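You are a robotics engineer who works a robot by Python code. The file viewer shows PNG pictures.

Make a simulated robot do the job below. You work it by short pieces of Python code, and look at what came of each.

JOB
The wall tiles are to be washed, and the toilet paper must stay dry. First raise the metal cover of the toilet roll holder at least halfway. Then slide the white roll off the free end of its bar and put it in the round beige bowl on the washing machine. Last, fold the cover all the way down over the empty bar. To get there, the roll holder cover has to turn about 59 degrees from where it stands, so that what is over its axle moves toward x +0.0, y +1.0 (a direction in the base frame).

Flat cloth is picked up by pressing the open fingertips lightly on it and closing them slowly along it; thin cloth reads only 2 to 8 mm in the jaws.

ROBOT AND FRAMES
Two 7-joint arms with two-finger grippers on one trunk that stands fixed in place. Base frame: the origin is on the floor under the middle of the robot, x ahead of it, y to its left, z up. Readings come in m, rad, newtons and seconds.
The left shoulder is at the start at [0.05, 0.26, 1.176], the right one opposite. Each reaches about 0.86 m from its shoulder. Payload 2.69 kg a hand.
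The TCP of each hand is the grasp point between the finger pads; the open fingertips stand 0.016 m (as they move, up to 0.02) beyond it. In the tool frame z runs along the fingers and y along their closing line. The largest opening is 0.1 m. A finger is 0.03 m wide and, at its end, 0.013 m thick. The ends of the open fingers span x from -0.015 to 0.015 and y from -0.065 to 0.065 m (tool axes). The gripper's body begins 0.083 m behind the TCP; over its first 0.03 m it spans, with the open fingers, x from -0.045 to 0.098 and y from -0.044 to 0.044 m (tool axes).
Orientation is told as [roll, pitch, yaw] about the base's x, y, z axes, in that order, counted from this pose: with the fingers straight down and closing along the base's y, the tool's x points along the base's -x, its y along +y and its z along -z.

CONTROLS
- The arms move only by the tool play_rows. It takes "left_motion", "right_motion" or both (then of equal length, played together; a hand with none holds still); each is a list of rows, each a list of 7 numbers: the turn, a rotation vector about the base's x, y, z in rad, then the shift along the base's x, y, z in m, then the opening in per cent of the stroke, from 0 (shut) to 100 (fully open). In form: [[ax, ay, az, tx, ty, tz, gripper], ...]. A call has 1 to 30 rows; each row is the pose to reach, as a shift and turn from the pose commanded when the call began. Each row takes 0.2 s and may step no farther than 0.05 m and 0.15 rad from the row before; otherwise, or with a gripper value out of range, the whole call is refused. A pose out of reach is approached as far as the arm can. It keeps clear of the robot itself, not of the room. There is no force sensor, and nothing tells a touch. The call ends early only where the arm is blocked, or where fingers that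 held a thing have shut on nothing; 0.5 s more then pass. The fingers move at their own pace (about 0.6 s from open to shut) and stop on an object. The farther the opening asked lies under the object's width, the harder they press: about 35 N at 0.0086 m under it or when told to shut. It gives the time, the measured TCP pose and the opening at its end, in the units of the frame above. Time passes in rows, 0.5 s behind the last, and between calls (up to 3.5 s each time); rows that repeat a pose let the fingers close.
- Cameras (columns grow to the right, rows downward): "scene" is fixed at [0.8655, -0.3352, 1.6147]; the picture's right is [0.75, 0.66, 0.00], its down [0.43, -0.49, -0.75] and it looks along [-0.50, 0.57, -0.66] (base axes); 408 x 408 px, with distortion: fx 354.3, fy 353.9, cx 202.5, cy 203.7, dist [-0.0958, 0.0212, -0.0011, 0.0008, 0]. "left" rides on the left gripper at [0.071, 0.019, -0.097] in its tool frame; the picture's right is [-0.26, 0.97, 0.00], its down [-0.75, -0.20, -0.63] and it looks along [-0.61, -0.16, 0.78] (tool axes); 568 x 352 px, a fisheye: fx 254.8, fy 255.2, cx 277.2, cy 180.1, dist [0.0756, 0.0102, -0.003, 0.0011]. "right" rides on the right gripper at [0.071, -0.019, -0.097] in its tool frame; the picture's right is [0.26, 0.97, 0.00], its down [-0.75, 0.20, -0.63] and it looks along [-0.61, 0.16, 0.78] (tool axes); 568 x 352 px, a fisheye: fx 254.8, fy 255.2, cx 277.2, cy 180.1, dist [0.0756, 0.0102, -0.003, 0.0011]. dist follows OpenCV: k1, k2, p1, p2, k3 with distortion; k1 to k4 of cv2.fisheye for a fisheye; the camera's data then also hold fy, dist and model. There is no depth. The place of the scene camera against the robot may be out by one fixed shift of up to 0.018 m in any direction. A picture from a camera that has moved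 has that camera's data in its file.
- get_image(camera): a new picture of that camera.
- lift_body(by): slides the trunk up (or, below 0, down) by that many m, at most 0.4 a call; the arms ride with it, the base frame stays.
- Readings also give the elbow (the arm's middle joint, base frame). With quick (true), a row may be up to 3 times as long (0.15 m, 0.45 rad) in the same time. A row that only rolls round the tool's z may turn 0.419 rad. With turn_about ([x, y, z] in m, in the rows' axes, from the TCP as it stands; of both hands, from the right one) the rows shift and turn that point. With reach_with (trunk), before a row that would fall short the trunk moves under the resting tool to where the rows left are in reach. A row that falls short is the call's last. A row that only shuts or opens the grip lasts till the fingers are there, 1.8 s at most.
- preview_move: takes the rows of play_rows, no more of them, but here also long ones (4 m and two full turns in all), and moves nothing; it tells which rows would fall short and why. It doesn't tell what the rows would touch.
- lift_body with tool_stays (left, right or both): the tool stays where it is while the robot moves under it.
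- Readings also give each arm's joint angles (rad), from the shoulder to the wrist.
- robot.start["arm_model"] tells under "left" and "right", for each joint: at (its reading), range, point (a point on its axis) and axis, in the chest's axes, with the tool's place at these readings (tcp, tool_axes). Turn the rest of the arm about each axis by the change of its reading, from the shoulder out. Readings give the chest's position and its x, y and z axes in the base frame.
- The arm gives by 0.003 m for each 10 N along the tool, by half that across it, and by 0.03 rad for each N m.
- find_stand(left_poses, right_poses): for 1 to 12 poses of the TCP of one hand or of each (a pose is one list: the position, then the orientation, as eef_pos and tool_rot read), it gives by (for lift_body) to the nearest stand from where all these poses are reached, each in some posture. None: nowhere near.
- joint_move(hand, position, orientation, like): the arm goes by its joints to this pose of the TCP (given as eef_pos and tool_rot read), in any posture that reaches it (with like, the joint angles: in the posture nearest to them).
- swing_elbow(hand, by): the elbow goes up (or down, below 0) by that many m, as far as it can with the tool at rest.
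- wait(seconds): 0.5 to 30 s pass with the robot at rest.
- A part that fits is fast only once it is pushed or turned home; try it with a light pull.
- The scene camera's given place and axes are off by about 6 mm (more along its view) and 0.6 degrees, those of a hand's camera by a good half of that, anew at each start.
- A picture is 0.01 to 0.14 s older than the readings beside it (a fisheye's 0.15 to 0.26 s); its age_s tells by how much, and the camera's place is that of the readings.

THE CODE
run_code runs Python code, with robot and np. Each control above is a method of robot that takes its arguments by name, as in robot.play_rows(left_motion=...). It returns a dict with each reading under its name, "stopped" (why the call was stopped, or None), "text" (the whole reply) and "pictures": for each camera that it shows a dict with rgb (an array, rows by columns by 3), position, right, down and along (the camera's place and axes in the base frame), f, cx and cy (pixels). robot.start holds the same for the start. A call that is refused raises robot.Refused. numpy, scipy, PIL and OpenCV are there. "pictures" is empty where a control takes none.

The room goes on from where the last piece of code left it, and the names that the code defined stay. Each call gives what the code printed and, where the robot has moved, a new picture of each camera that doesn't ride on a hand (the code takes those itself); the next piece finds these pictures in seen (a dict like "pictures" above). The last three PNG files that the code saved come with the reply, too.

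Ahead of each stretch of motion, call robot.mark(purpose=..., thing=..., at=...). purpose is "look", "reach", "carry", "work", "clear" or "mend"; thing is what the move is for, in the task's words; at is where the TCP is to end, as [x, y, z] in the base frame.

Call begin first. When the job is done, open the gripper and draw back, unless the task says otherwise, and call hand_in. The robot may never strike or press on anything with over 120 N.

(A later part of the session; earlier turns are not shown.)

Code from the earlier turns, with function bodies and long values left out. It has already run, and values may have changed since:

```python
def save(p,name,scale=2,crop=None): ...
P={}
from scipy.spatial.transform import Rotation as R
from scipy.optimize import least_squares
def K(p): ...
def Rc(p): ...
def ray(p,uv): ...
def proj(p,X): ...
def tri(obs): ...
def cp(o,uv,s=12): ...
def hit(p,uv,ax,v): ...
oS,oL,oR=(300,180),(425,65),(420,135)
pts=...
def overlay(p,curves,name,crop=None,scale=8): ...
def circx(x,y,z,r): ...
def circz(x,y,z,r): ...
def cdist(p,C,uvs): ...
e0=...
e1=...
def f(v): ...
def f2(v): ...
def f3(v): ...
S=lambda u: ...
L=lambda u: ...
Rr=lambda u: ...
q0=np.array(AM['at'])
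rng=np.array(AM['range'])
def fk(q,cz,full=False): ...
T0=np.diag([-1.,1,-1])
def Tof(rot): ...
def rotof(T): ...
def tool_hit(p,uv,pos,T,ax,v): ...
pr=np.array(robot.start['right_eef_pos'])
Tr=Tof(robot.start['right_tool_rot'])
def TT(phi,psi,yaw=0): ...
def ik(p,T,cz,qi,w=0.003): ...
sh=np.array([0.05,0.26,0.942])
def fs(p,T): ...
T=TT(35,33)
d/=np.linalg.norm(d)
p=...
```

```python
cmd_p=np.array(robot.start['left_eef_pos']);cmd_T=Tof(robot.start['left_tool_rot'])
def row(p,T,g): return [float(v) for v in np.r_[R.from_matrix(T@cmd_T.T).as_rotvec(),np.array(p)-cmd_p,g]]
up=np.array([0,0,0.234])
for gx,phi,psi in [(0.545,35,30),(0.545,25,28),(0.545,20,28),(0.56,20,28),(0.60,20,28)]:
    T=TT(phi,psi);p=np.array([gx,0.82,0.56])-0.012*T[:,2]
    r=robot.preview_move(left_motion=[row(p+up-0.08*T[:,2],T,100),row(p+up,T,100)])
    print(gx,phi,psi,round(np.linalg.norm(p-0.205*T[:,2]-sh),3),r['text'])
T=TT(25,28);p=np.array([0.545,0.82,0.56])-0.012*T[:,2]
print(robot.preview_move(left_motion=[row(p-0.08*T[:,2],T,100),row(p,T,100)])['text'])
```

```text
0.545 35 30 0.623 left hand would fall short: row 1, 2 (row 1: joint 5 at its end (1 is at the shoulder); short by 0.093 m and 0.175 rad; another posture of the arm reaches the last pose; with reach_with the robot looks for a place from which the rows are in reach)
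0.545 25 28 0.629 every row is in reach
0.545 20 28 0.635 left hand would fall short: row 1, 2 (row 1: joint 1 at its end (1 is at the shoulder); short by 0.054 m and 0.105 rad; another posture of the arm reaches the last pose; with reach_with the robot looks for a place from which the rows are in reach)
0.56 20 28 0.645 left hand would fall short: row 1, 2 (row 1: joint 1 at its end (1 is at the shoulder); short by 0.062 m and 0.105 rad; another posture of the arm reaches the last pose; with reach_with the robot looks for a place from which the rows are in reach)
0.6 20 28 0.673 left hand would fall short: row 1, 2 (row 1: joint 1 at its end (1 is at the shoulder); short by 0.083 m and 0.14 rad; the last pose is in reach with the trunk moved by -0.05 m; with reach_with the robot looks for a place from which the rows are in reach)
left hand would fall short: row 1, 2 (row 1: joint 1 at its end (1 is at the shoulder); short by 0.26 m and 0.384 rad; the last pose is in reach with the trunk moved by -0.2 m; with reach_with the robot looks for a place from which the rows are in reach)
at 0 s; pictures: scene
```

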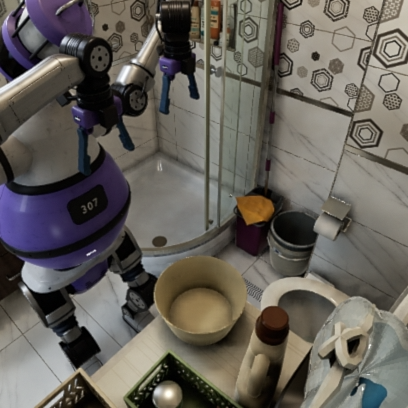

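```python
def manifold(p,T,cz,n=60,seed=0):
    g=np.random.default_rng(seed);out=[]
    for i in range(n):
        q,e=ik(p,T,cz,g.uniform(rng[:,0],rng[:,1]),1e-5)
        if e<5e-4: out.append((np.min(np.minimum(q-rng[:,0],rng[:,1]-q)[[0,1,2,4,5,6]]),q,fk(q,cz,True)[2][3]))
    return sorted(out,key=lambda a:-a[0])
T=TT(22,28);p=np.array([0.548,0.82,0.56])-0.012*T[:,2]
print('grasp')
for m in sorted(manifold(p,T,0.942,40),key=lambda a:a[1][2]):print(round(m[0],2),np.round(m[1],2),np.round(m[2],2))
for cz in [0.942,1.1]:
  for yaw in [0,-40]:
    print('bowl',cz,yaw)
    for zz in [0.91,1.03]:
      for m in manifold(np.array([0.545,0.02,zz]),TT(15,90,yaw),cz,30)[:3]:print(zz,round(m[0],2),np.round(m[1],2),np.round(m[2],2))
```

```text
grasp
0.26 [ 1.18  0.89 -2.22  0.58 -2.61  0.58 -2.36] [0.25 0.51 0.85]
0.43 [ 1.15  0.9  -2.13  0.58  0.49 -0.59  0.74] [0.25 0.51 0.84]
0.48 [ 1.14  0.9  -2.09  0.58  0.47 -0.6   0.73] [0.24 0.51 0.84]
0.09 [ 1.07  0.92 -1.86  0.58 -2.77  0.62 -2.49] [0.24 0.51 0.83]
0.0 [ 0.99  0.93 -1.65  0.58 -2.86  0.63 -2.57] [0.23 0.51 0.82]
1.23 [ 0.88  0.92 -1.34  0.58  0.15 -0.65  0.46] [0.22 0.51 0.81]
1.31 [ 0.83  0.91 -1.17  0.58  0.07 -0.65  0.4 ] [0.21 0.51 0.8 ]
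1.23 [ 0.67  0.83 -0.6   0.58 -0.2  -0.64  0.18] [0.21 0.5  0.77]
1.11 [ 0.61  0.71 -0.11  0.58 -0.47 -0.6  -0.04] [0.21 0.47 0.75]
1.04 [ 0.61  0.64  0.15  0.58 -0.62 -0.56 -0.16] [0.22 0.46 0.74]
1.0 [ 0.62  0.6   0.28  0.58 -0.71 -0.53 -0.22] [0.22 0.45 0.73]
0.97 [ 0.63  0.57  0.37  0.58 -0.77 -0.51 -0.27] [0.23 0.44 0.73]
0.81 [ 0.79  0.41  1.04  0.58 -1.24 -0.33 -0.55] [0.27 0.41 0.74]
0.46 [0.83 0.39 1.17 0.58 1.79 0.28 2.55] [0.28 0.4  0.75]
0.78 [ 0.87  0.38  1.29  0.58 -1.46 -0.24 -0.62] [0.28 0.4  0.75]
0.49 [0.9  0.37 1.39 0.58 1.58 0.21 2.51] [0.29 0.4  0.76]
0.49 [0.91 0.37 1.4  0.58 1.57 0.21 2.51] [0.29 0.4  0.76]
0.28 [1.02 0.37 1.73 0.58 0.99 0.1  2.72] [0.31 0.4  0.78]
0.05 [1.05 0.37 1.82 0.58 0.66 0.08 2.95] [0.31 0.4  0.79]
0.03 [ 1.08  0.38  1.89  0.58 -2.83 -0.07  0.09] [0.31 0.4  0.79]
0.03 [ 1.08  0.38  1.89  0.58 -2.84 -0.07  0.09] [0.31 0.4  0.79]
0.0 [ 1.08  0.38  1.9   0.58  0.25  0.07 -3.  ] [0.31 0.4  0.8 ]
0.02 [ 1.11  0.39  1.98  0.58  2.84 -0.07  0.59] [0.31 0.4  0.8 ]
0.48 [ 1.11  0.39  1.99  0.58 -0.34  0.07 -2.52] [0.31 0.4  0.8 ]
0.51 [ 1.13  0.4   2.06  0.58 -0.68  0.08 -2.26] [0.31 0.41 0.81]
0.32 [ 1.19  0.43  2.24  0.58 -1.23  0.13 -1.91] [0.32 0.41 0.82]
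0.14 [ 1.24  0.48  2.43  0.58 -1.51  0.19 -1.83] [0.32 0.42 0.83]
0.01 [ 1.26  0.51  2.56  0.58 -1.65  0.23 -1.83] [0.31 0.43 0.84]
0.01 [ 1.26  0.51  2.56  0.58  1.49 -0.24  1.31] [0.31 0.43 0.84]
bowl 0.942 0
0.91 0.52 [ 2.06  0.19 -1.75  1.37 -1.33  1.48 -2.  ] [0.34 0.3  1.09]
0.91 0.39 [ 1.93  0.2  -1.56  1.37 -1.49  1.61 -1.97] [0.36 0.31 1.06]
0.91 0.34 [ 1.87  0.2  -1.49  1.37 -1.55  1.67 -1.97] [0.36 0.31 1.04]
1.03 0.26 [ 2.14  0.1  -1.57  1.08 -1.31  1.75 -2.14] [0.33 0.27 1.12]
1.03 0.26 [ 2.14  0.1  -1.56  1.08 -1.32  1.75 -2.14] [0.33 0.27 1.12]
1.03 0.21 [ 2.1   0.1  -1.48  1.08 -1.39  1.79 -2.13] [0.33 0.27 1.11]
bowl 0.942 -40
0.91 0.34 [ 1.74  0.25 -1.31  1.39  1.56 -1.67  0.45] [0.37 0.32 1.  ]
0.91 0.3 [ 1.86  0.28 -1.48  1.39 -1.44  1.55 -2.7 ] [0.36 0.33 1.04]
0.91 0.29 [ 1.9   0.28 -1.54  1.39 -1.39  1.51 -2.71] [0.36 0.33 1.05]
1.03 0.18 [ 1.96  0.15 -1.25  1.1  -1.47  1.82 -2.81] [0.35 0.29 1.07]
1.03 0.16 [ 2.12  0.17 -1.54  1.1  -1.21  1.66 -2.85] [0.33 0.3  1.11]
1.03 0.15 [ 1.93  0.14 -1.19  1.1  -1.52  1.85 -2.8 ] [0.36 0.29 1.06]
bowl 1.1 0
0.91 0.6 [ 1.82  0.2  -1.88  1.5  -1.56  1.26 -1.85] [0.37 0.31 1.18]
0.91 0.5 [ 1.58  0.24 -1.56  1.5  -1.81  1.5  -1.87] [0.38 0.32 1.1 ]
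0.91 0.38 [ 1.46  0.23 -1.4   1.5  -1.94  1.62 -1.91] [0.37 0.32 1.07]
1.03 0.6 [ 2.03  0.19 -1.82  1.42 -1.34  1.39 -1.96] [0.35 0.3  1.24]
1.03 0.57 [ 2.    0.2  -1.77  1.42 -1.38  1.43 -1.95] [0.35 0.31 1.23]
1.03 0.33 [ 1.75  0.21 -1.43  1.42 -1.67  1.68 -1.94] [0.37 0.31 1.16]
bowl 1.1 -40
0.91 0.46 [ 1.39  0.29 -1.3   1.52  1.26 -1.54  0.47] [0.37 0.34 1.05]
0.91 0.38 [ 1.78  0.3  -1.82  1.52 -1.49  1.16 -2.62] [0.37 0.34 1.16]
0.91 0.36 [ 1.48  0.31 -1.43  1.52 -1.79  1.45 -2.64] [0.37 0.34 1.07]
1.03 0.33 [ 1.68  0.28 -1.33  1.44 -1.62  1.62 -2.67] [0.37 0.33 1.14]
1.03 0.33 [ 1.78  0.29 -1.47  1.44 -1.51  1.52 -2.67] [0.36 0.34 1.17]
1.03 0.32 [ 1.87  0.3  -1.61  1.44 -1.41  1.42 -2.68] [0.36 0.34 1.2 ]
at 0 s; pictures: none, as the robot has not moved
```

```python
Tc=TT(22,25);pre=np.array([0.515,0.685,0.62])
ms=manifold(pre,Tc,0.944,40)
for m in ms[:6]:print(round(m[0],2),np.round(m[1],2),np.round(m[2],2))
for q3 in [-0.4,-0.8,-1.1]:
    qg,e=ik(pre,Tc,0.944,np.array([0.7,1.0,q3,1.4,0,-0.9,0.3]),1e-4);print(np.round(qg,2),e)
    a=fk(q0,0.944)[0]
    for s in np.linspace(0,1,9):
        p,T,pp=fk(q0+s*(qg-q0),0.944,True);d=(pre-a)/np.linalg.norm(pre-a)
        print('  ',np.round(p,2),np.round(T[:,2],2),np.round(T[:,0],2),'el',np.round(pp[3],2),'dev',round(np.linalg.norm(np.cross(p-a,d)),2))
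for u in [(360,635),(450,618),(520,585),(580,545)]: print('tray',hit(*S(u),2,0.15))
print('toilet seat',hit(*S((655,760)),2,0.40),hit(*S((760,697)),2,0.40),hit(*L((705,155)),2,0.4),hit(*Rr((745,210)),2,0.4))
```

```text
0.94 [ 0.21  0.57  0.13  1.4  -0.5  -1.07 -0.23] [0.13 0.44 0.68]
0.88 [ 0.2   0.7  -0.04  1.4  -0.4  -1.13 -0.08] [0.12 0.47 0.7 ]
0.8 [ 0.27  0.93 -0.37  1.4  -0.22 -1.2   0.16] [0.12 0.52 0.75]
0.79 [ 0.3   0.98 -0.46  1.4  -0.18 -1.21  0.22] [0.12 0.53 0.77]
0.78 [ 0.93  1.19 -1.45  1.4   0.12 -1.23  0.6 ] [0.16 0.56 0.86]
0.78 [ 0.81  1.18 -1.29  1.4   0.08 -1.23  0.55] [0.16 0.56 0.85]
[ 0.37  1.03 -0.59  1.4  -0.13 -1.22  0.29] 2.291273132233395e-08
   [0.25 0.28 0.99] [ 0. -0. -1.] [-1. -0.  0.] el [0.02 0.51 1.16] dev 0.0
   [0.32 0.26 1.01] [ 0.2  -0.48 -0.86] [-0.89 -0.45  0.04] el [0.03 0.54 1.12] dev 0.08
   [0.4  0.27 1.06] [ 0.45 -0.73 -0.51] [-0.62 -0.67  0.41] el [0.04 0.56 1.07] dev 0.17
   [0.49 0.34 1.09] [ 0.71 -0.7  -0.12] [-0.3  -0.45  0.84] el [0.05 0.58 1.02] dev 0.25
   [0.55 0.45 1.07] [ 0.9  -0.41  0.13] [-0.11  0.08  0.99] el [0.06 0.59 0.97] dev 0.3
   [0.6  0.56 1.  ] [ 0.98 -0.    0.18] [-0.14  0.62  0.78] el [0.08 0.59 0.92] dev 0.3
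   [0.6  0.65 0.89] [0.92 0.39 0.04] [-0.38  0.85  0.36] el [0.09 0.58 0.87] dev 0.24
   [0.57 0.69 0.75] [ 0.7   0.68 -0.2 ] [-0.7   0.72  0.  ] el [0.11 0.56 0.83] dev 0.13
   [0.52 0.69 0.62] [ 0.37  0.84 -0.39] [-0.93  0.34 -0.16] el [0.13 0.54 0.78] dev 0.0
[ 0.51  1.11 -0.85  1.4  -0.04 -1.23  0.4 ] 2.1439610355454432e-08
   [0.25 0.28 0.99] [ 0. -0. -1.] [-1. -0.  0.] el [0.02 0.51 1.16] dev 0.0
   [0.32 0.26 1.01] [ 0.2  -0.48 -0.86] [-0.88 -0.47  0.06] el [0.02 0.54 1.12] dev 0.08
   [0.4  0.28 1.05] [ 0.46 -0.72 -0.52] [-0.57 -0.68  0.46] el [0.03 0.56 1.08] dev 0.17
   [0.49 0.35 1.08] [ 0.72 -0.68 -0.15] [-0.22 -0.43  0.88] el [0.04 0.58 1.03] dev 0.25
   [0.56 0.45 1.06] [ 0.92 -0.4   0.08] [-0.02  0.14  0.99] el [0.06 0.59 0.98] dev 0.29
   [0.6  0.56 0.98] [0.99 0.   0.1 ] [-0.08  0.67  0.73] el [0.07 0.59 0.94] dev 0.28
   [0.6  0.64 0.86] [ 0.92  0.39 -0.04] [-0.36  0.88  0.31] el [0.09 0.58 0.89] dev 0.22
   [0.57 0.69 0.73] [ 0.7   0.67 -0.25] [-0.7   0.72 -0.01] el [0.12 0.57 0.85] dev 0.12
   [0.52 0.69 0.62] [ 0.37  0.84 -0.39] [-0.93  0.34 -0.16] el [0.14 0.55 0.81] dev 0.0
[ 0.64  1.15 -1.05  1.4   0.02 -1.23  0.48] 2.159061870592493e-08
   [0.25 0.28 0.99] [ 0. -0. -1.] [-1. -0.  0.] el [0.02 0.51 1.16] dev 0.0
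   [0.32 0.26 1.01] [ 0.2  -0.48 -0.86] [-0.87 -0.49  0.07] el [0.02 0.54 1.12] dev 0.08
   [0.4  0.29 1.05] [ 0.46 -0.72 -0.52] [-0.53 -0.69  0.49] el [0.03 0.56 1.08] dev 0.16
   [0.49 0.36 1.07] [ 0.72 -0.67 -0.17] [-0.17 -0.4   0.9 ] el [0.04 0.58 1.03] dev 0.24
   [0.55 0.46 1.04] [ 0.92 -0.38  0.05] [0.03 0.19 0.98] el [0.05 0.59 0.99] dev 0.28
   [0.59 0.57 0.96] [1.   0.01 0.05] [-0.05  0.72  0.7 ] el [0.07 0.59 0.94] dev 0.27
   [0.6  0.64 0.84] [ 0.92  0.38 -0.1 ] [-0.35  0.9   0.28] el [0.09 0.58 0.9 ] dev 0.21
   [0.57 0.68 0.72] [ 0.69  0.66 -0.29] [-0.7   0.72 -0.03] el [0.12 0.57 0.86] dev 0.11
   [0.52 0.69 0.62] [ 0.37  0.84 -0.39] [-0.93  0.34 -0.16] el [0.15 0.55 0.83] dev 0.0
tray [-0.212   0.4052  0.15  ]
tray [-0.0997  0.571   0.15  ]
tray [-0.0496  0.7504  0.15  ]
tray [-0.0283  0.9474  0.15  ]
toilet seat [0.5209 0.4123 0.4   ] [0.5862 0.632  0.4   ] [0.4955 0.5019 0.4   ] [0.4929 0.4388 0.4   ]
at 0 s; pictures: none, as the robot has not moved
```

```python
robot.mark(purpose="reach",thing="metal cover of the toilet roll holder",at=[0.515,0.685,0.62])
r=robot.lift_body(by=-0.233)
print(r['text'])
last=r
```

```text
clock: 3.4
left_eef_pos: [0.246, 0.2844, 0.9895]
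left_tool_rot: [-0.001, 0.001, 0.001]
left_gripper_width: 0.1002
left_joint angles: [0.213, 2.255, 0.527, 2.238, -0.583, 1.632, -2.323]
left_elbow: [0.0204, 0.5102, 1.1606]
right_eef_pos: [0.3082, 0.0021, 0.9875]
right_tool_rot: [0.0, 0.002, 0.001]
right_gripper_width: 0.1
right_joint angles: [2.124, 0.211, -1.342, 1.763, -0.962, 1.766, -1.463]
right_elbow: [0.3273, -0.3092, 1.1168]
trunk travel left (down, up): [-0.001, 0.322]
chest position: [0.0002, 0.0003, 0.9437]
chest axes: [[1.0, 0.0, -0.0001], [0.0, 1.0, 0.0], [0.0001, 0.0, 1.0]]
at 3 s; pictures: scene
```

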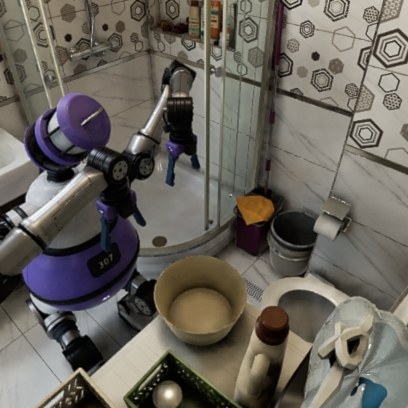

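```python
def pic(c='left'): return robot.get_image(camera=c)['pictures'][c]
P1={c:pic(c) for c in ['left','right']}
save(P1['left'],'a.png',2);save(P1['right'],'b.png',2)
cmd_p=np.array([0.247,0.2846,0.989]);cmd_T=T0.copy()
Tg=TT(22,28);pg=np.array([0.548,0.82,0.56])-0.012*Tg[:,2]
Tb=TT(15,90,-20)
rest=[(pre,Tc),([0.554,0.762,0.584],Tc),([0.554,0.785,0.675],Tc),(pg-0.07*Tg[:,2],Tg),(pg,Tg),(pg-[0.125,0,0],Tg),([0.43,0.6,0.8],TT(20,45,-10)),([0.48,0.3,1.03],TT(15,75,-20)),([0.545,0.02,1.04],Tb),([0.545,0.02,0.91],Tb)]
r=robot.preview_move(left_motion=[row(p,T,100) for p,T in rest]);print(r)
for mid in [([0.4,0.5,0.85],TT(10,60)),([0.4,0.45,0.8],TT(25,60)),([0.42,0.45,0.85],TT(35,70)),([0.35,0.5,0.75],TT(10,75)),([0.45,0.5,0.85],TT(50,50))]:
    print(mid[0],robot.preview_move(left_motion=[row(p,T,100) for p,T in [mid]+rest])['text'])
```

```text
{'stopped': None, 'text': 'left hand would fall short: row 1, 2, 3, 4, 5, 6, 7, 9, 10 (row 1: joint 1 at its end (1 is at the shoulder); short by 0.036 m and 0.07 rad; another posture of the arm reaches the last pose; with reach_with the robot looks for a place from which the rows are in reach)', 'left hand would fall short': 'row 1, 2, 3, 4, 5, 6, 7, 9, 10 (row 1: joint 1 at its end (1 is at the shoulder); short by 0.036 m and 0.07 rad; another posture of the arm reaches the last pose; with reach_with the robot looks for a place from which the rows are in reach)', 'pictures': {}}
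[0.4, 0.5, 0.85] left hand would fall short: row 2, 3, 4, 5, 6, 7, 8, 10, 11 (row 2: joint 1 at its end (1 is at the shoulder); short by 0.034 m and 0.07 rad; another posture of the arm reaches the last pose; with reach_with the robot looks for a place from which the rows are in reach)
[0.4, 0.45, 0.8] left hand would fall short: row 2, 3, 4, 5, 6, 7, 8, 10, 11 (row 2: joint 1 at its end (1 is at the shoulder); short by 0.038 m and 0.07 rad; another posture of the arm reaches the last pose; with reach_with the robot looks for a place from which the rows are in reach)
[0.42, 0.45, 0.85] left hand would fall short: row 7, 8 (row 7: joint 3, 5 at its end (1 is at the shoulder); short by 0.032 m and 0.0 rad; another posture of the arm reaches the last pose; with reach_with the robot looks for a place from which the rows are in reach)
[0.35, 0.5, 0.75] left hand would fall short: row 7, 8 (row 7: joint 3, 5 at its end (1 is at the shoulder); short by 0.032 m and 0.0 rad; another posture of the arm reaches the last pose; with reach_with the robot looks for a place from which the rows are in reach)
[0.45, 0.5, 0.85] left hand would fall short: row 2, 3, 4, 5, 6, 7, 8, 10, 11 (row 2: joint 1 at its end (1 is at the shoulder); short by 0.036 m and 0.07 rad; another posture of the arm reaches the last pose; with reach_with the robot looks for a place from which the rows are in reach)
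at 3 s; pictures: scene, a.png, b.png
```

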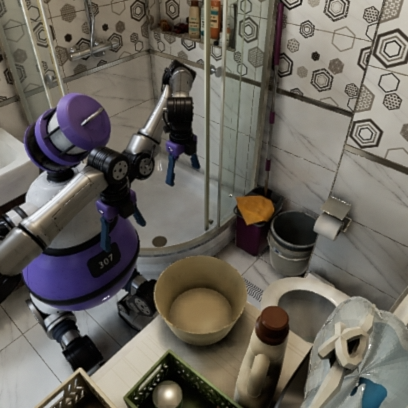

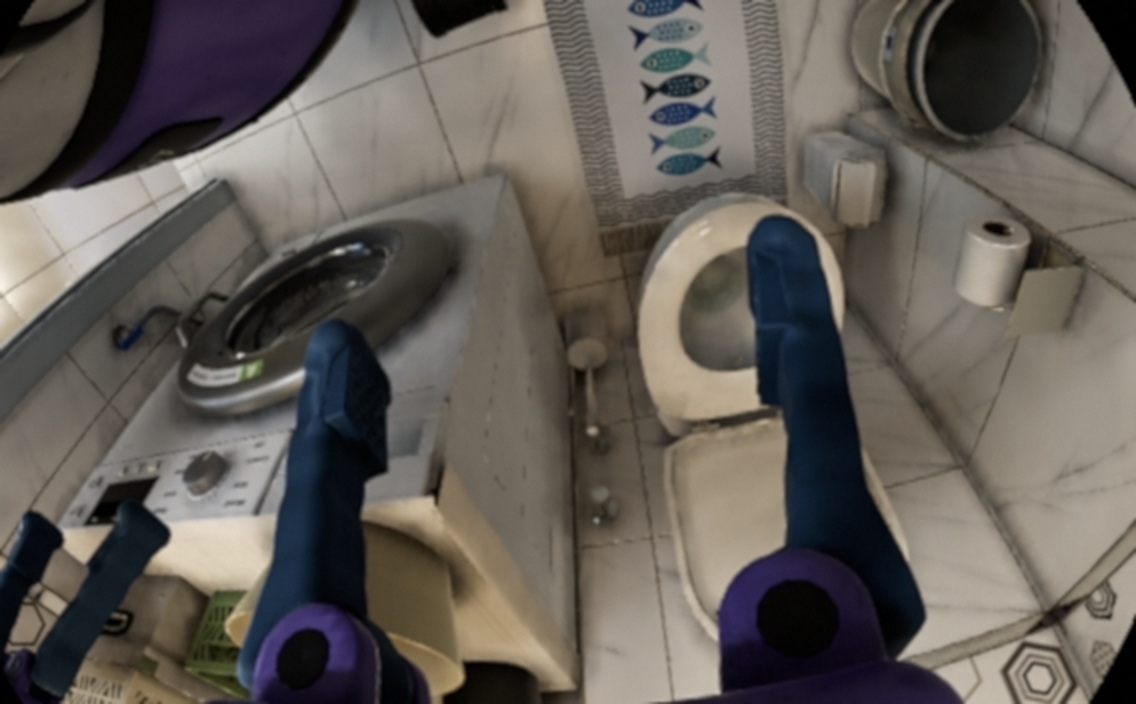

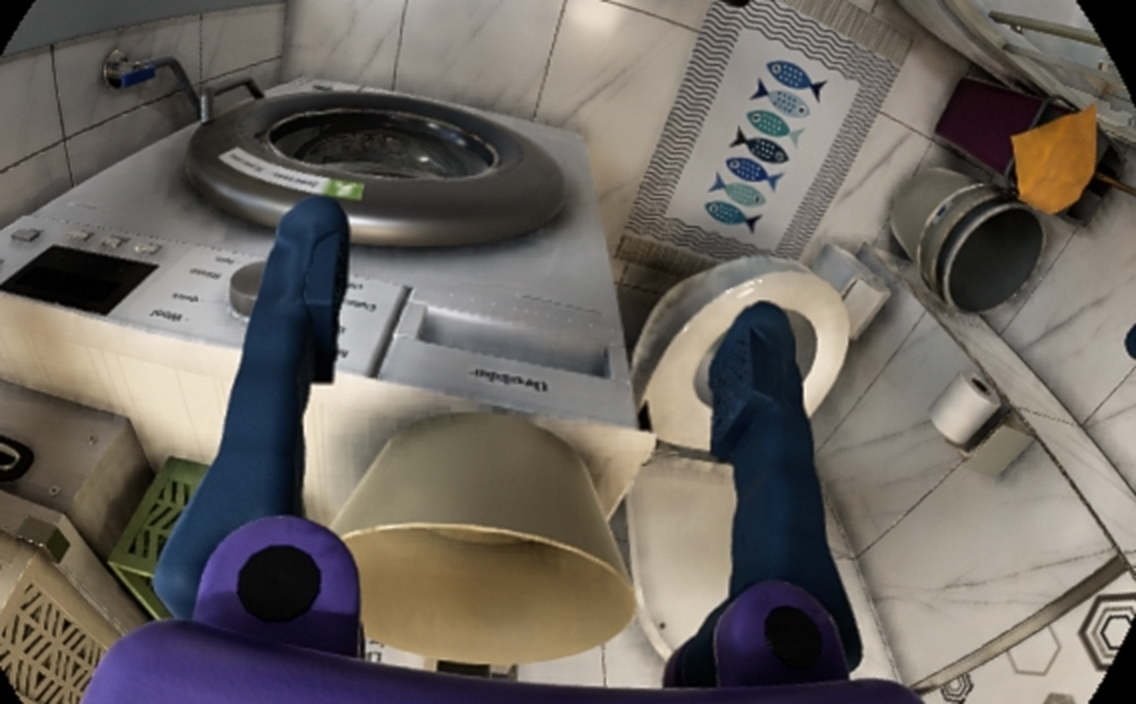

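```python
a=fk(q0,0.944)[0]
for pre_,T_ in [(pre,Tc),(np.array([0.52,0.70,0.615]),TT(22,28)),(np.array([0.52,0.70,0.62]),TT(28,28))]:
  for qi in [[0.2,0.7,0,1.4,-0.4,-1.1,0],[0.64,1.15,-1.05,1.4,0,-1.2,0.5],[0.95,1.19,-1.45,1.4,0.1,-1.2,0.6],[1.3,1.15,-1.95,1.4,0.3,-1.2,0.8]]:
    qg,e=ik(pre_,T_,0.944,np.array(qi),1e-4);d=(pre_-a)/np.linalg.norm(pre_-a)
    F=[fk(q0+s*(qg-q0),0.944,True) for s in np.linspace(0,1,21)]
    print(np.round(qg,2),'dev',round(max(np.linalg.norm(np.cross(f_[0]-a,d)) for f_ in F),3),'min elbow x',round(min(f_[2][3][0] for f_ in F),3))
save(P1['left'],'a.png',11,(470,100,555,180))
```

```text
[ 0.2   0.71 -0.04  1.4  -0.4  -1.13 -0.08] dev 0.338 min elbow x 0.021
[ 0.64  1.15 -1.05  1.4   0.02 -1.23  0.48] dev 0.285 min elbow x 0.021
[ 0.93  1.19 -1.46  1.4   0.12 -1.23  0.6 ] dev 0.264 min elbow x 0.015
[ 1.3   1.17 -1.98  1.4   0.23 -1.2   0.76] dev 0.236 min elbow x 0.006
[ 0.24  0.72 -0.03  1.34 -0.33 -1.09 -0.11] dev 0.347 min elbow x 0.021
[ 0.65  1.15 -1.04  1.34  0.07 -1.16  0.45] dev 0.29 min elbow x 0.021
[ 0.94  1.19 -1.45  1.34  0.17 -1.14  0.58] dev 0.267 min elbow x 0.015
[ 1.29  1.17 -1.95  1.34  0.28 -1.11  0.73] dev 0.239 min elbow x 0.006
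[ 0.16  0.77 -0.01  1.39 -0.28 -0.99 -0.09] dev 0.331 min elbow x 0.021
[ 0.62  1.21 -1.05  1.39  0.03 -1.06  0.51] dev 0.273 min elbow x 0.021
[ 0.92  1.24 -1.47  1.39  0.1  -1.05  0.64] dev 0.251 min elbow x 0.015
[ 1.3   1.23 -1.97  1.39  0.17 -1.03  0.79] dev 0.225 min elbow x 0.005
at 3 s; pictures: a.png
```

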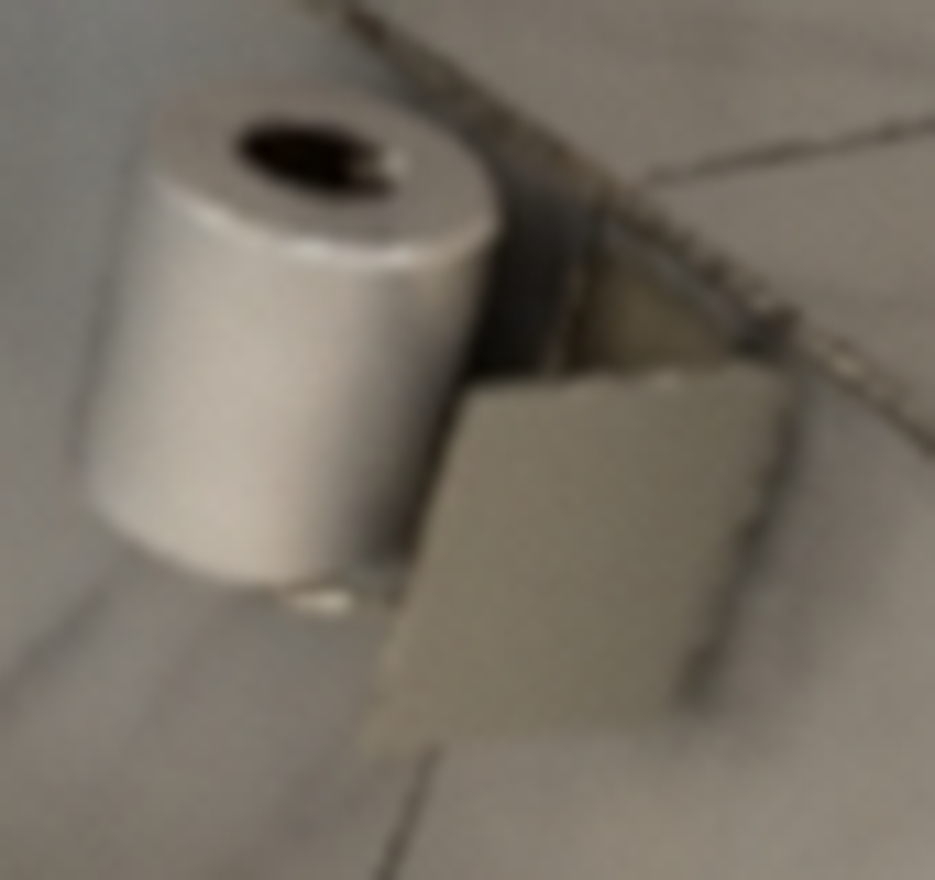

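```python
pre=np.array([0.515,0.69,0.615])
qg,e=ik(pre,Tc,0.944,np.array([0.9,1.19,-1.4,1.4,0.1,-1.2,0.6]),1e-4)
robot.mark(purpose="reach",thing="metal cover of the toilet roll holder",at=pre.tolist())
try:
    r=robot.joint_move(hand='left',position=pre.tolist(),orientation=rotof(Tc).tolist(),like=qg.tolist())
    print(r['text']);last=r
    cmd_p=pre.copy();cmd_T=Tc.copy()
    P2=pic();save(P2,'a.png',2.5)
except robot.Refused as e: print('refused',e)
```

```text
clock: 7.8
left_eef_pos: [0.5149, 0.6893, 0.6137]
left_tool_rot: [1.163, -0.159, -0.354]
left_gripper_width: 0.1002
left_joint angles: [0.838, 1.18, -1.34, 1.377, 0.086, -1.21, 0.571]
left_elbow: [0.1621, 0.5553, 0.8506]
right_eef_pos: [0.3082, 0.0021, 0.987]
right_tool_rot: [0.0, 0.002, 0.001]
right_gripper_width: 0.1
right_joint angles: [2.124, 0.211, -1.342, 1.765, -0.962, 1.766, -1.463]
right_elbow: [0.3273, -0.3092, 1.1168]
trunk travel left (down, up): [-0.001, 0.322]
chest position: [0.0002, 0.0003, 0.9435]
chest axes: [[1.0, 0.0, 0.0], [0.0, 1.0, 0.0], [0.0, 0.0, 1.0]]
at 8 s; pictures: scene, a.png
```

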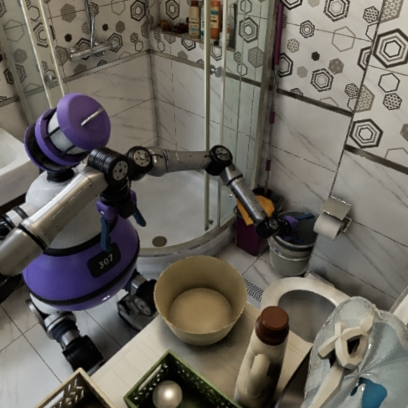

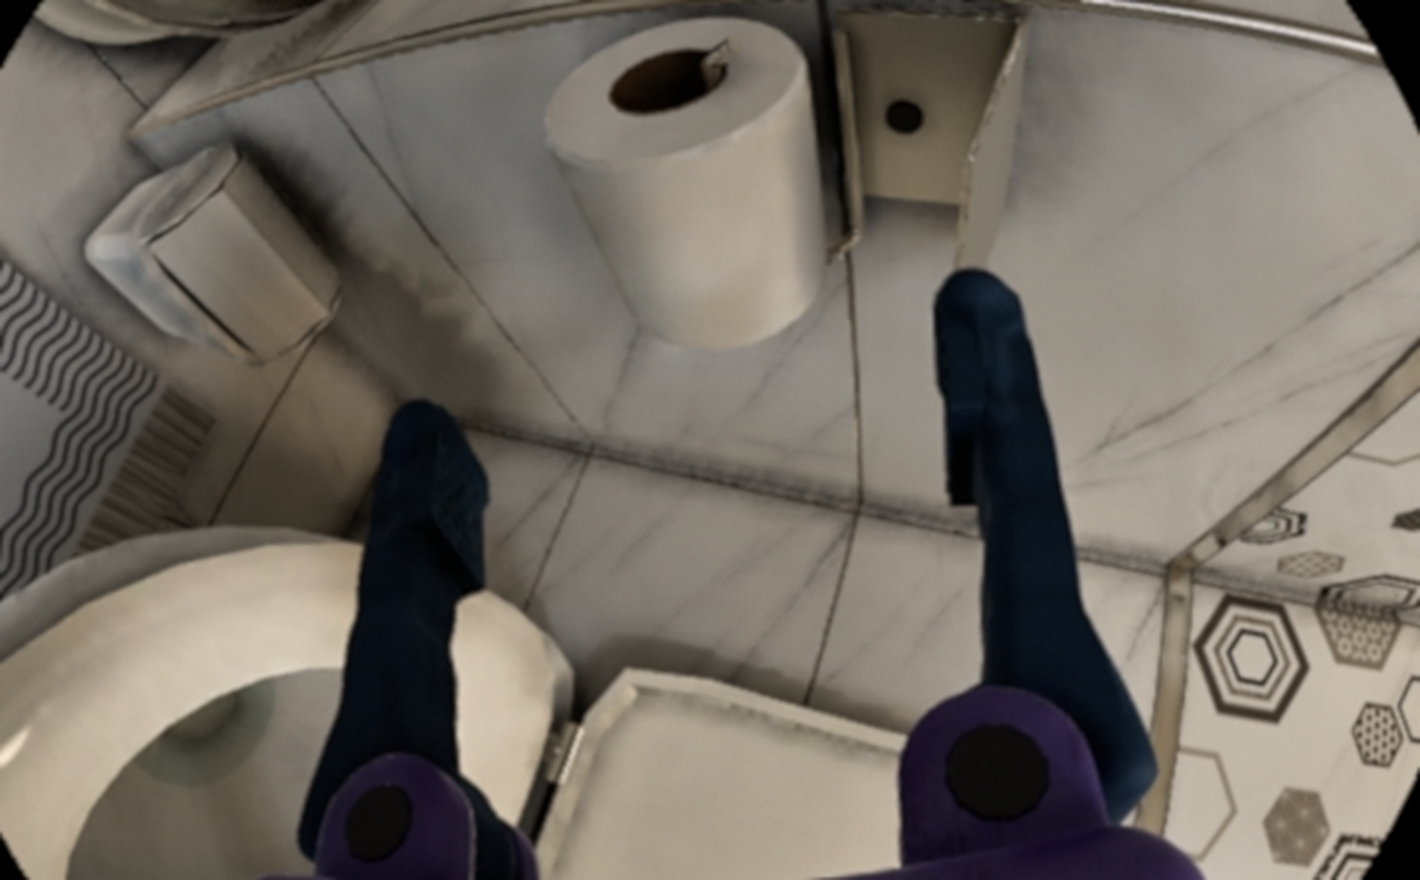

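```python
def avgpic(c='left',n=4):
    ps=[pic(c) for i in range(n)];p=dict(ps[-1]);p['rgb']=np.mean([q['rgb'] for q in ps],0).round().astype(np.uint8);return p
P2=avgpic()
def gam(p,g=0.7):
    q=dict(p);q['rgb']=(255*(np.asarray(p['rgb'])/255.)**g).astype(np.uint8);return q
save(gam(P2),'a.png',7,(210,0,425,150))
save(gam(P2,0.5),'b.png',4,(100,95,480,352))
save(gam(P2),'c.png',18,(235,5,310,55))
```

```text
at 8 s; pictures: a.png, b.png, c.png
```

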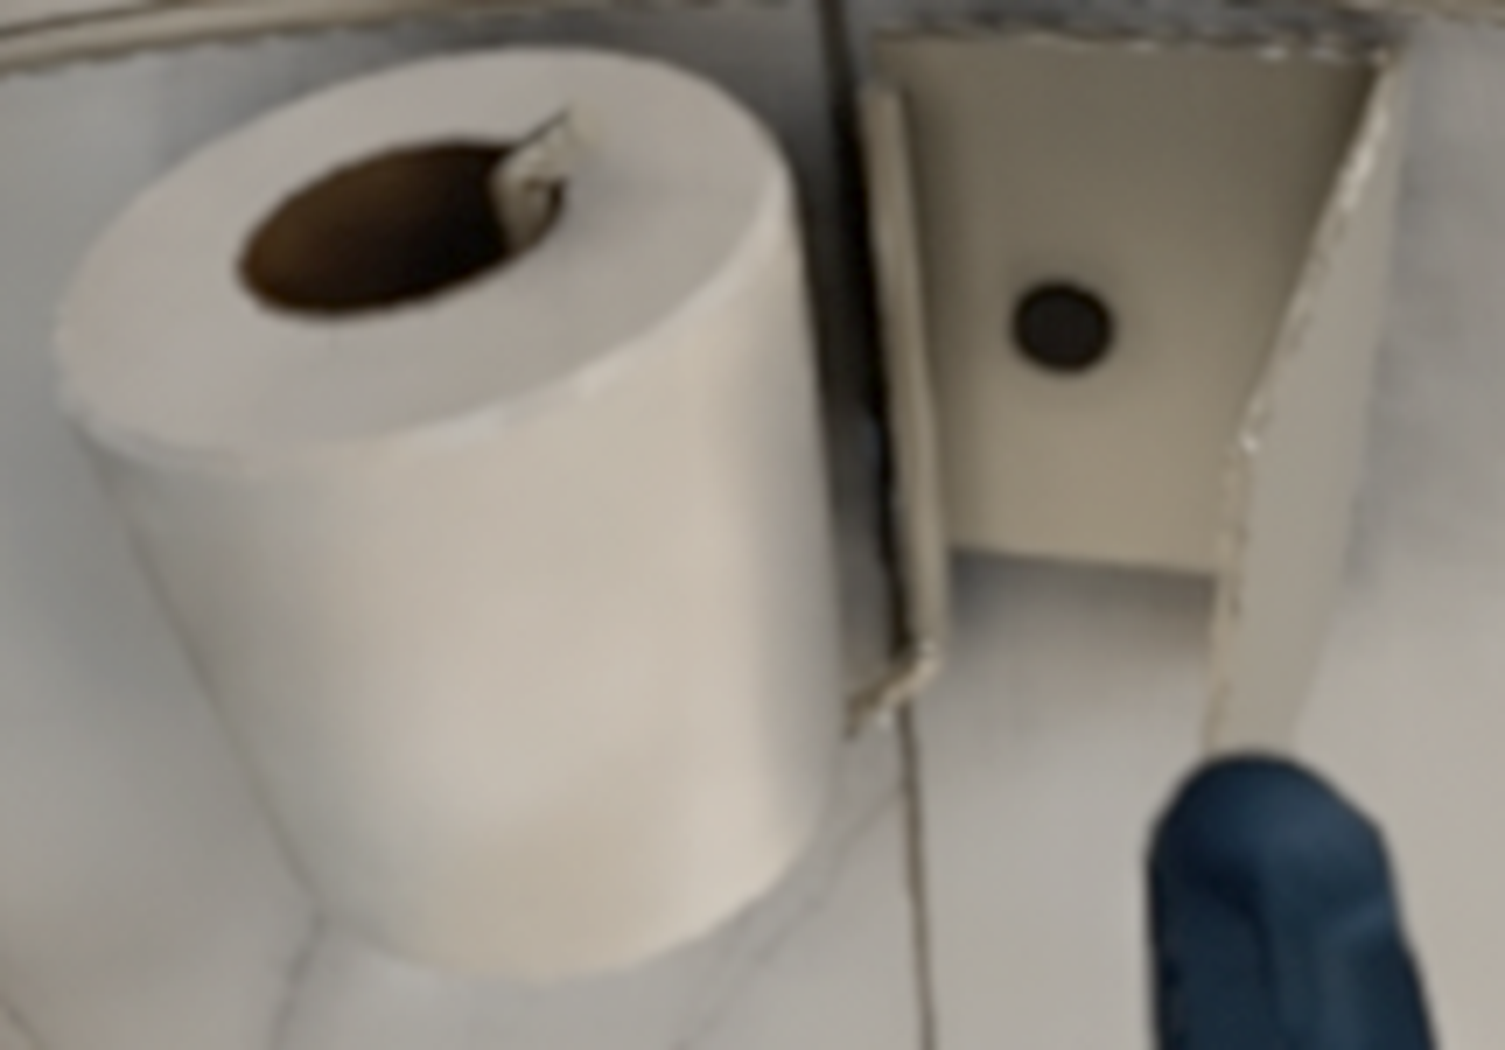

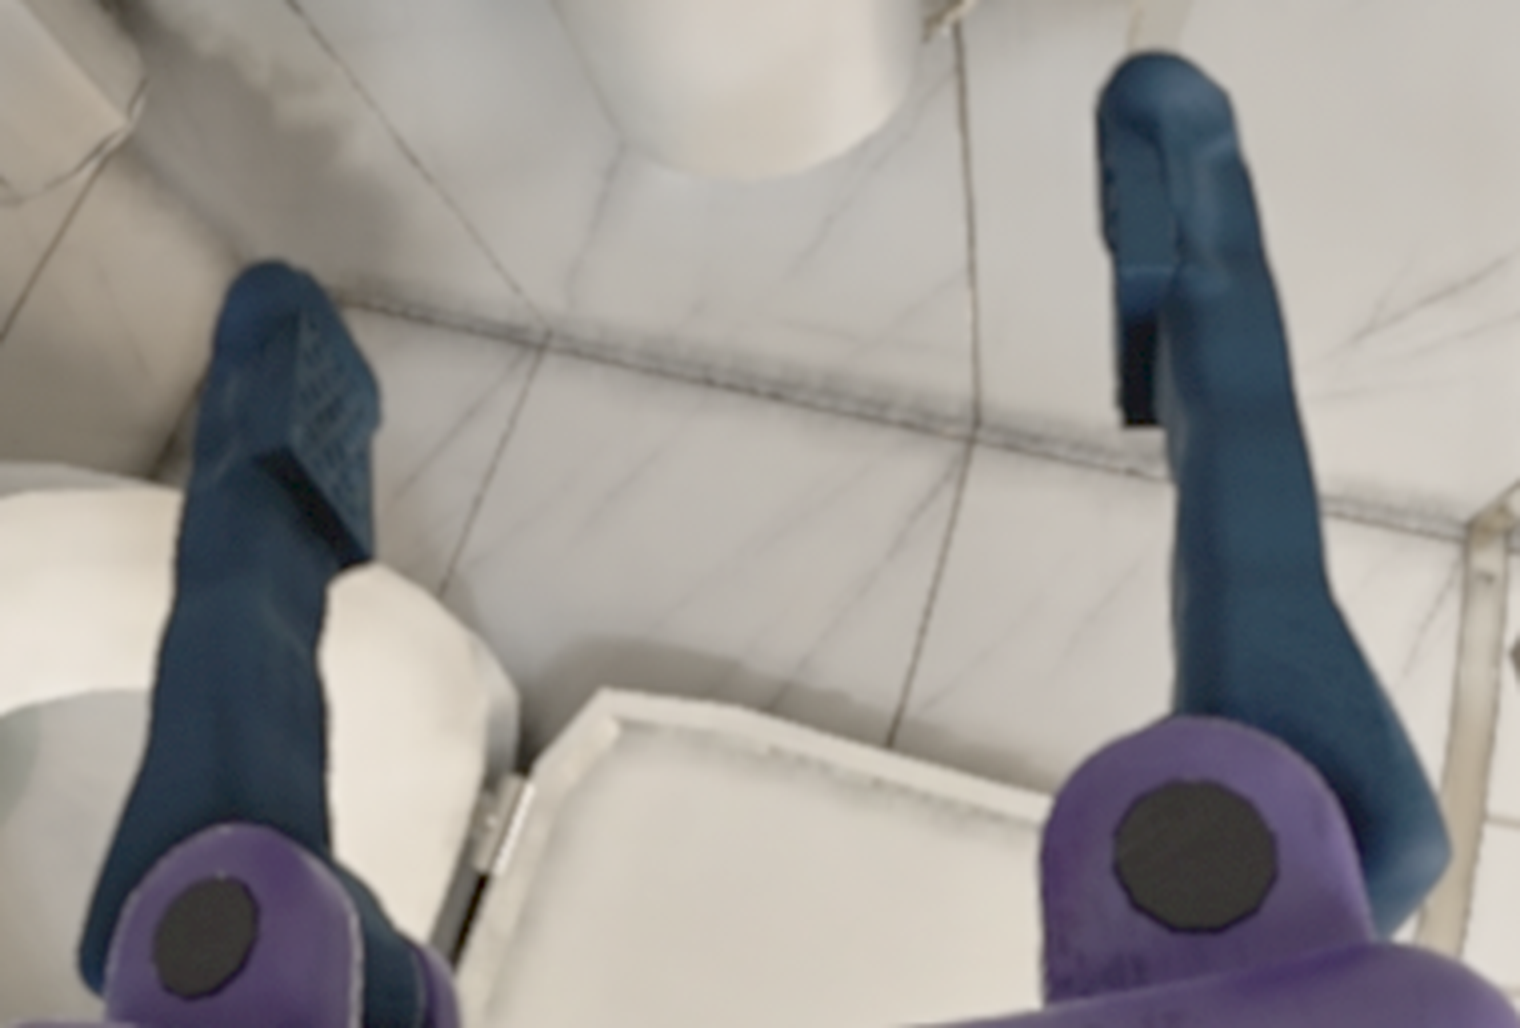

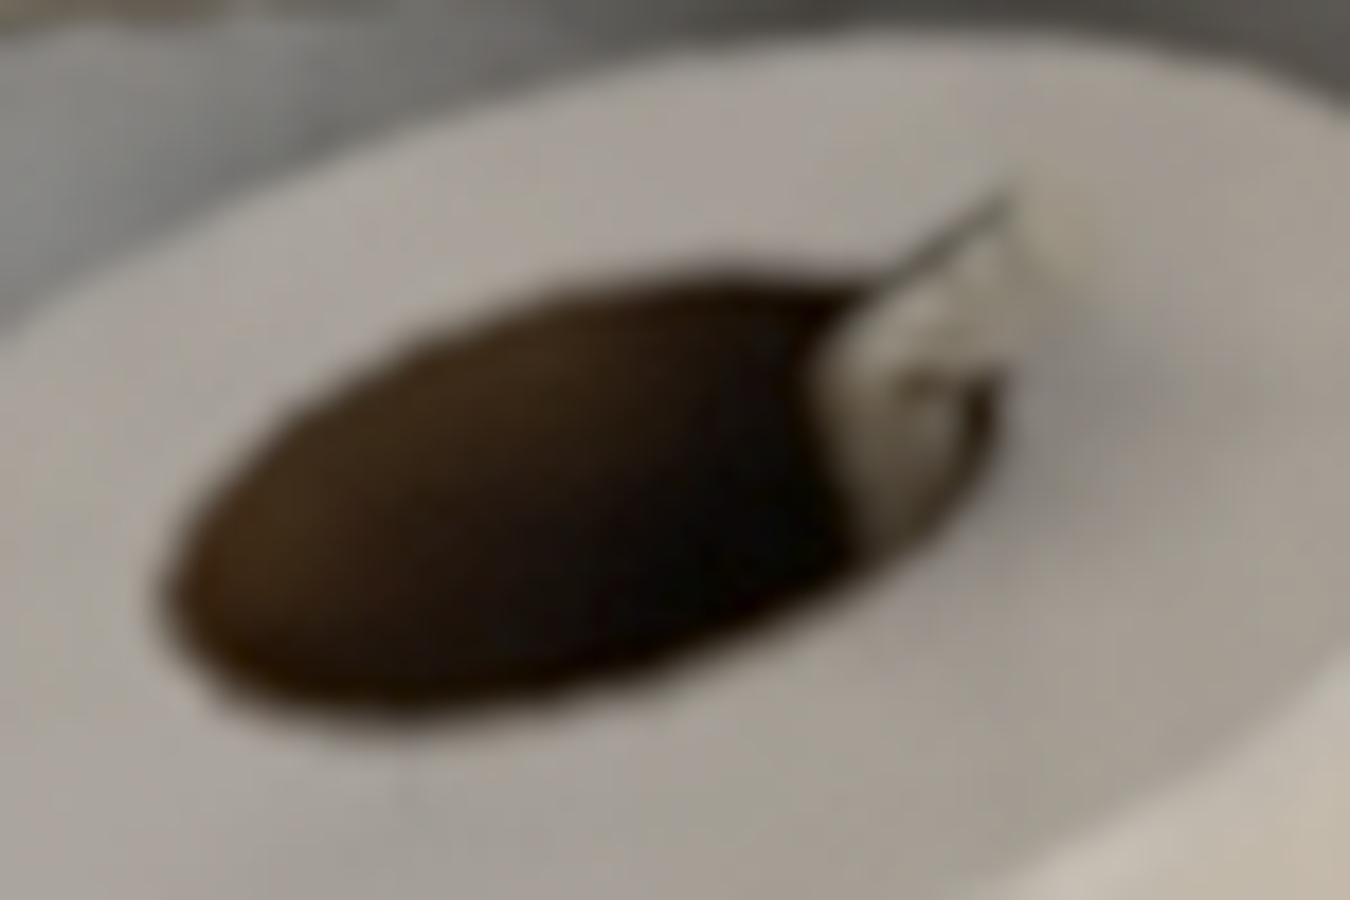

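```python
def corr(p,e):
    q=dict(p);M=Rc(p);q['position']=np.array(p['position'])+M.T@e[:3]
    M2=R.from_rotvec(e[3:]).as_matrix()@M;q['right'],q['down'],q['along']=M2;return q
def toolcam(p,pos,T):
    q=dict(p);q['position']=T.T@(p['position']-np.array(pos))
    for k in ['right','down','along']:q[k]=T.T@p[k]
    return q
TL=toolcam(P2,last['left_eef_pos'],Tof(last['left_tool_rot']));TR=toolcam(P1['right'],last['right_eef_pos'],Tof(last['right_tool_rot']))
print(TL['position'],TL['along'],TR['position'])
V={'S':(P['scene'],'s'),'L0':(P['left'],'l'),'R0':(P['right'],'r'),'L1':(P1['left'],'l'),'R1':(P1['right'],'r'),'L2':(P2,'l')}
c2=lambda u:cp((210,0),u,7);c1=lambda u:cp((470,100),u,11);h=lambda u,s=2:np.array(u)/s-.5
OB={k:{'S':cp(oS,a),'L0':cp(oL,b),'R0':cp(oR,c)} for k,(a,b,c) in pts.items()}
OB['h-'].update(L1=c1((785,368)),L2=c2((1400,55)));OB['f-'].update(L1=c1((468,385)),L2=c2((1247,440)))
OB['h+'].update(L1=c1((678,715)));OB['f+'].update(L1=c1((365,752)))
OB['platelow+']={'L2':c2((945,545))}
del OB['platelow+']
OB['wash']={'L0':h((470,330)),'R0':h((620,268)),'L1':h((436,499)),'R1':h((655,435))}
OB['elbowbar']={'S':cp(oS,(610,478)),'L2':c2((925,662))}
CI=[('S',0,e0['scene']),('S',1,e1['scene']),('L0',0,e0['left']),('L0',1,e1['left']),('R0',0,e0['right']),('R0',1,e1['right']),
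('L1',0,[c1(u) for u in [(143,160),(200,222),(330,262),(440,255),(497,210),(440,128),(300,82),(180,100)]]),('L1',1,[c1(u) for u in [(88,490),(150,550),(250,585)]]),
('L2',0,[c2(u) for u in [(55,340),(110,215),(250,120),(420,62),(580,46),(700,78),(785,165),(760,260),(620,370),(470,432),(250,465),(100,430)]]),
('L2',1,[c2(u) for u in [(325,912),(420,965),(540,981),(660,956),(770,892),(825,815)]]),
('L2',2,[cp((235,5),u,18) for u in [(160,600),(250,445),(450,320),(720,265),(1000,420),(880,570),(650,685),(400,735),(220,700)]])]
fl=lambda u:cp((100,95),u,4);fr=lambda u:cp((60,80),u,3.5)
FG=[(0,1,fl((205,937)),fl((1197,857)),fr((278,740)),fr((1178,835))),(1,1,fl((290,447)),fl((1115,270)),fr((378,250)),fr((1103,405))),(1,-1,fl((372,558)),fl((1123,425)),fr((370,390)),fr((1035,513))),(2,1,fl((302,312)),fl((1103,122)),fr((385,125)),fr((1103,290)))]
def BA():
    keys=list(OB)
    def un(v): return {'l':v[0:6],'r':v[6:12],'s':v[12:18]},v[18:24],v[24:33].reshape(3,3),dict(zip(keys,v[33:].reshape(-1,3)))
    def f(v):
        E,(x0,x1,y,z,r,ri),F,X=un(v);C={k:corr(p,E[t]) for k,(p,t) in V.items()};o=[]
        for t,sp,sr in [('l',0.003,0.006),('r',0.003,0.006),('s',0.01,0.01)]:o+=list(E[t][:3]/sp)+list(E[t][3:]/sr)
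        for k in keys:
            for c,uv in OB[k].items():o+=list((proj(C[c],X[k])[0]-uv)/0.7)
        cs=[circx(x0,y,z,r),circx(x1,y,z,r),circx(x0,y,z,ri)]
        for c,i,u in CI:o+=list(np.array(cdist(C[c],cs[i],u))/0.7)
        tl,tr=corr(TL,E['l']),corr(TR,E['r'])
        for i,sx,a,b,c,d in FG:
            m=F[i]*[sx,-1,1];p=F[i]*[sx,1,1]
            o+=list((proj(tl,[m,p])-[a,b]).ravel()/1.)+list((proj(tr,[m,p])-[c,d]).ravel()/1.)
        return np.array(o)
    v0=np.r_[np.zeros(18),0.52,0.615,0.82,0.56,0.045,0.02,0.012,0.033,-0.072,0.012,0.043,-0.018,0.012,0.052,0.008,np.concatenate([tri([(V[c][0],uv) for c,uv in OB[k].items()])[0] for k in keys])]
    s=least_squares(f,v0,x_scale=0.005);print('rms',np.sqrt(np.mean(s.fun**2)),np.abs(s.fun).max());return un(s.x)
E,roll,F,X=BA();print(E,roll,F,X,sep='\n')
C2=corr(P2,E['l'])
for u in [(1060,205),(1015,180),(1100,240),(870,370),(810,370),(905,540)]:print('bar',hit(C2,cp((235,5),u,18),1,roll[2]))
for u in [(880,40),(1385,52),(880,90),(1235,445),(1255,445)]:print('plate',hit(C2,c2(u),0,X['h-'][0]))
```

```text
[ 0.0718  0.0219 -0.0979] [-0.6086 -0.1636  0.7766] [ 0.0712 -0.0184 -0.0987]
rms 0.6562402289881344 1.8815741466465976
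{'l': array([-0.0015, -0.0017,  0.0013, -0.0034, -0.002 , -0.0006]), 'r': array([ 0.0015,  0.0005,  0.0019,  0.0031, -0.0047,  0.0012]), 's': array([-0.0014, -0.0016, -0.0012,  0.0008, -0.0008,  0.0016])}
[0.5198 0.6139 0.8229 0.5576 0.0463 0.0205]
[[ 0.012   0.0334 -0.0741]
 [ 0.0104  0.0447 -0.0183]
 [ 0.012   0.0518  0.0072]]
{'h-': array([0.5196, 0.8696, 0.6719]), 'h+': array([0.6138, 0.8721, 0.6759]), 'f-': array([0.5192, 0.7863, 0.6572]), 'f+': array([0.6162, 0.7868, 0.6573]), 'wash': array([0.4732, 0.1224, 0.8441]), 'elbowbar': array([0.633 , 0.8681, 0.6065])}
bar [0.5063 0.8229 0.5842]
bar [0.505  0.8229 0.5825]
bar [0.5081 0.8229 0.5857]
bar [0.5142 0.8229 0.5735]
bar [0.5141 0.8229 0.5706]
bar [0.5233 0.8229 0.5731]
plate [0.5196 0.867  0.6078]
plate [0.5196 0.8692 0.6701]
plate [0.5196 0.8531 0.6103]
plate [0.5196 0.7859 0.6564]
plate [0.5196 0.7862 0.6582]
at 8 s; pictures: none, as the robot has not moved
```

```python
from scipy.interpolate import PchipInterpolator
from scipy.spatial.transform import Slerp
sh=np.array([0.05,0.26,0.9435])
rc=np.array([0.548,0.823,0.558])
for phi,psi in [(22,18),(25,18),(25,20),(28,18),(28,15)]:
    T=TT(phi,psi);print(phi,psi,np.linalg.norm(rc-0.219*T[:,2]-sh))
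H=np.array([0.869,0.672]);LC=0.084
tipc=np.array([0,0.058,0.009])
prof=np.array([(0.052,0.007),(0.054,0.014),(0.058,0.016),(0.063,0.014),(0.065,0.008),(0.0625,-0.002),(0.060,-0.012),(0.057,-0.022),(0.054,-0.035),(0.049,-0.054)])
FP=np.array([(x,y,z) for x in (-0.014,0.014) for y,z in prof])
def covang(p,T):
    W=p+FP@T.T;dy=H[0]-W[:,1];dz=W[:,2]-H[1];m=np.hypot(dy,dz)<LC+0.002
    return np.degrees(np.arctan2(dz,dy))[m].max() if m.any() else None
Tg=TT(25,19)
def slerp(Ta,Tb,s): return Slerp([0,1],R.from_matrix([Ta,Tb]))(s).as_matrix()
tips=[(0.525,0.732,0.656),(0.538,0.751,0.644),(0.550,0.772,0.636),(0.557,0.791,0.633),(0.56,0.803,0.637)]
path=[]
for i,t in enumerate(tips):
    T=slerp(Tc,Tg,min(1,(i+1)/4));path.append((np.array(t)-T@tipc,T))
for a in np.linspace(-21,50,11):
    t=np.array([0.56,H[0]-0.066*np.cos(np.radians(a)),H[1]+0.066*np.sin(np.radians(a))]);path.append((t-Tg@tipc,Tg))
for p,T in path:print(p,covang(p,T))
pg=rc-0.014*Tg[:,2]
print(robot.preview_move(left_motion=[row(p,T,100) for p,T in path+[(pg-0.06*Tg[:,2],Tg),(pg,Tg),(pg+[-0.125,0,0.018],Tg)]+rest[6:]])['text'])
```

```text
22 18 0.6434345793266407
25 18 0.6399381000548602
25 20 0.6379733892105626
28 18 0.6371800042492015
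28 15 0.6405034124428093
[0.5215 0.7013 0.6061] None
[0.5344 0.7216 0.5933] None
[0.5463 0.744  0.5845] None
[0.5532 0.7644 0.5808] -23.527562472220346
[0.5562 0.7764 0.5848] -17.82004403133228
[0.5562 0.7808 0.5962] -9.162810121798886
[0.5562 0.7783 0.604 ] -4.734071918820812
[0.5562 0.7769 0.612 ] 1.1677304902287293
[0.5562 0.7764 0.6202] 7.457705923002044
[0.5562 0.777  0.6283] 13.985762921634974
[0.5562 0.7785 0.6363] 20.71658170418191
[0.5562 0.781  0.6441] 28.316160357486275
[0.5562 0.7845 0.6515] 35.79240771657606
[0.5562 0.7889 0.6584] 43.539053633759394
[0.5562 0.7941 0.6647] 51.46263329215301
[0.5562 0.8    0.6704] 59.21014025052896
every row is in reach
at 8 s; pictures: scene
```

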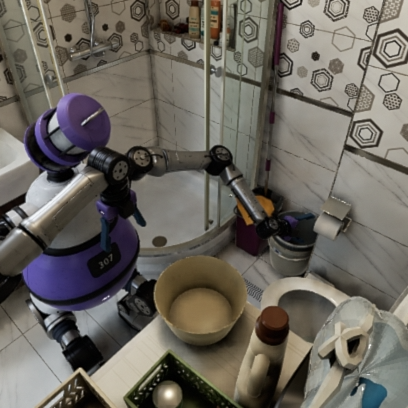

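```python
def play(path,g=100,**kw):
    global cmd_p,cmd_T,last
    gs=g if hasattr(g,'__len__') else [g]*len(path)
    r=robot.play_rows(left_motion=[row(p,T,gg) for (p,T),gg in zip(path,gs)],**kw)
    cmd_p,cmd_T=np.array(path[-1][0],float),path[-1][1];last=r
    print('stopped:',r['stopped'],'| pos',r['left_eef_pos'],'err',np.array(r['left_eef_pos'])-cmd_p,'rot err',R.from_matrix(Tof(r['left_tool_rot'])@cmd_T.T).as_rotvec(),'w',r['left_gripper_width'],'q',r['left_joint angles'],'chest',r['chest position'])
    return r
Tk=TT(22,27)
path=[]
for i,t in enumerate(tips):
    T=slerp(Tc,Tk,min(1,(i+1)/4));path.append((np.array(t)-T@tipc,T))
for a in np.linspace(-21,49,11):
    t=np.array([0.56,H[0]-0.066*np.cos(np.radians(a)),H[1]+0.066*np.sin(np.radians(a))]);path.append((t-Tk@tipc,Tk))
pad=np.array([(x,0.0498+0.28*z,z) for x in (-0.012,0.012) for z in np.linspace(-0.018,0.008,6)])
ALL=np.r_[FP,pad];ALL=np.r_[ALL,ALL*[1,-1,1]]
def rollgap(p,T,c=(0.823,0.558)):
    W=p+ALL@T.T;return np.hypot(W[:,1]-c[0],W[:,2]-c[1]).min()-0.0463
gaps=[rollgap(*a) for a in path];print(np.round(gaps,3),covang(*path[-1]))
assert min(gaps)>0.006
robot.mark(purpose="work",thing="raise the metal cover of the roll holder",at=path[-1][0].tolist())
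r=play(path)
P3=avgpic();save(gam(P3),'a.png',2.5);S3=avgpic('scene');save(S3,'b.png',8,(270,160,380,270))
```

```text
[0.077 0.055 0.036 0.025 0.021 0.013 0.014 0.015 0.016 0.017 0.018 0.018
 0.019 0.02  0.021 0.021] 57.08203697512709
stopped: None | pos [0.5565, 0.7893, 0.6735] err [-0.0001 -0.0026 -0.0004] rot err [-0.0009  0.0045 -0.0059] w 0.1002 q [1.004, 1.141, -1.293, 0.998, 0.244, -0.906, 0.271] chest [0.0002, 0.0003, 0.9434]
at 11 s; pictures: scene, a.png, b.png
```

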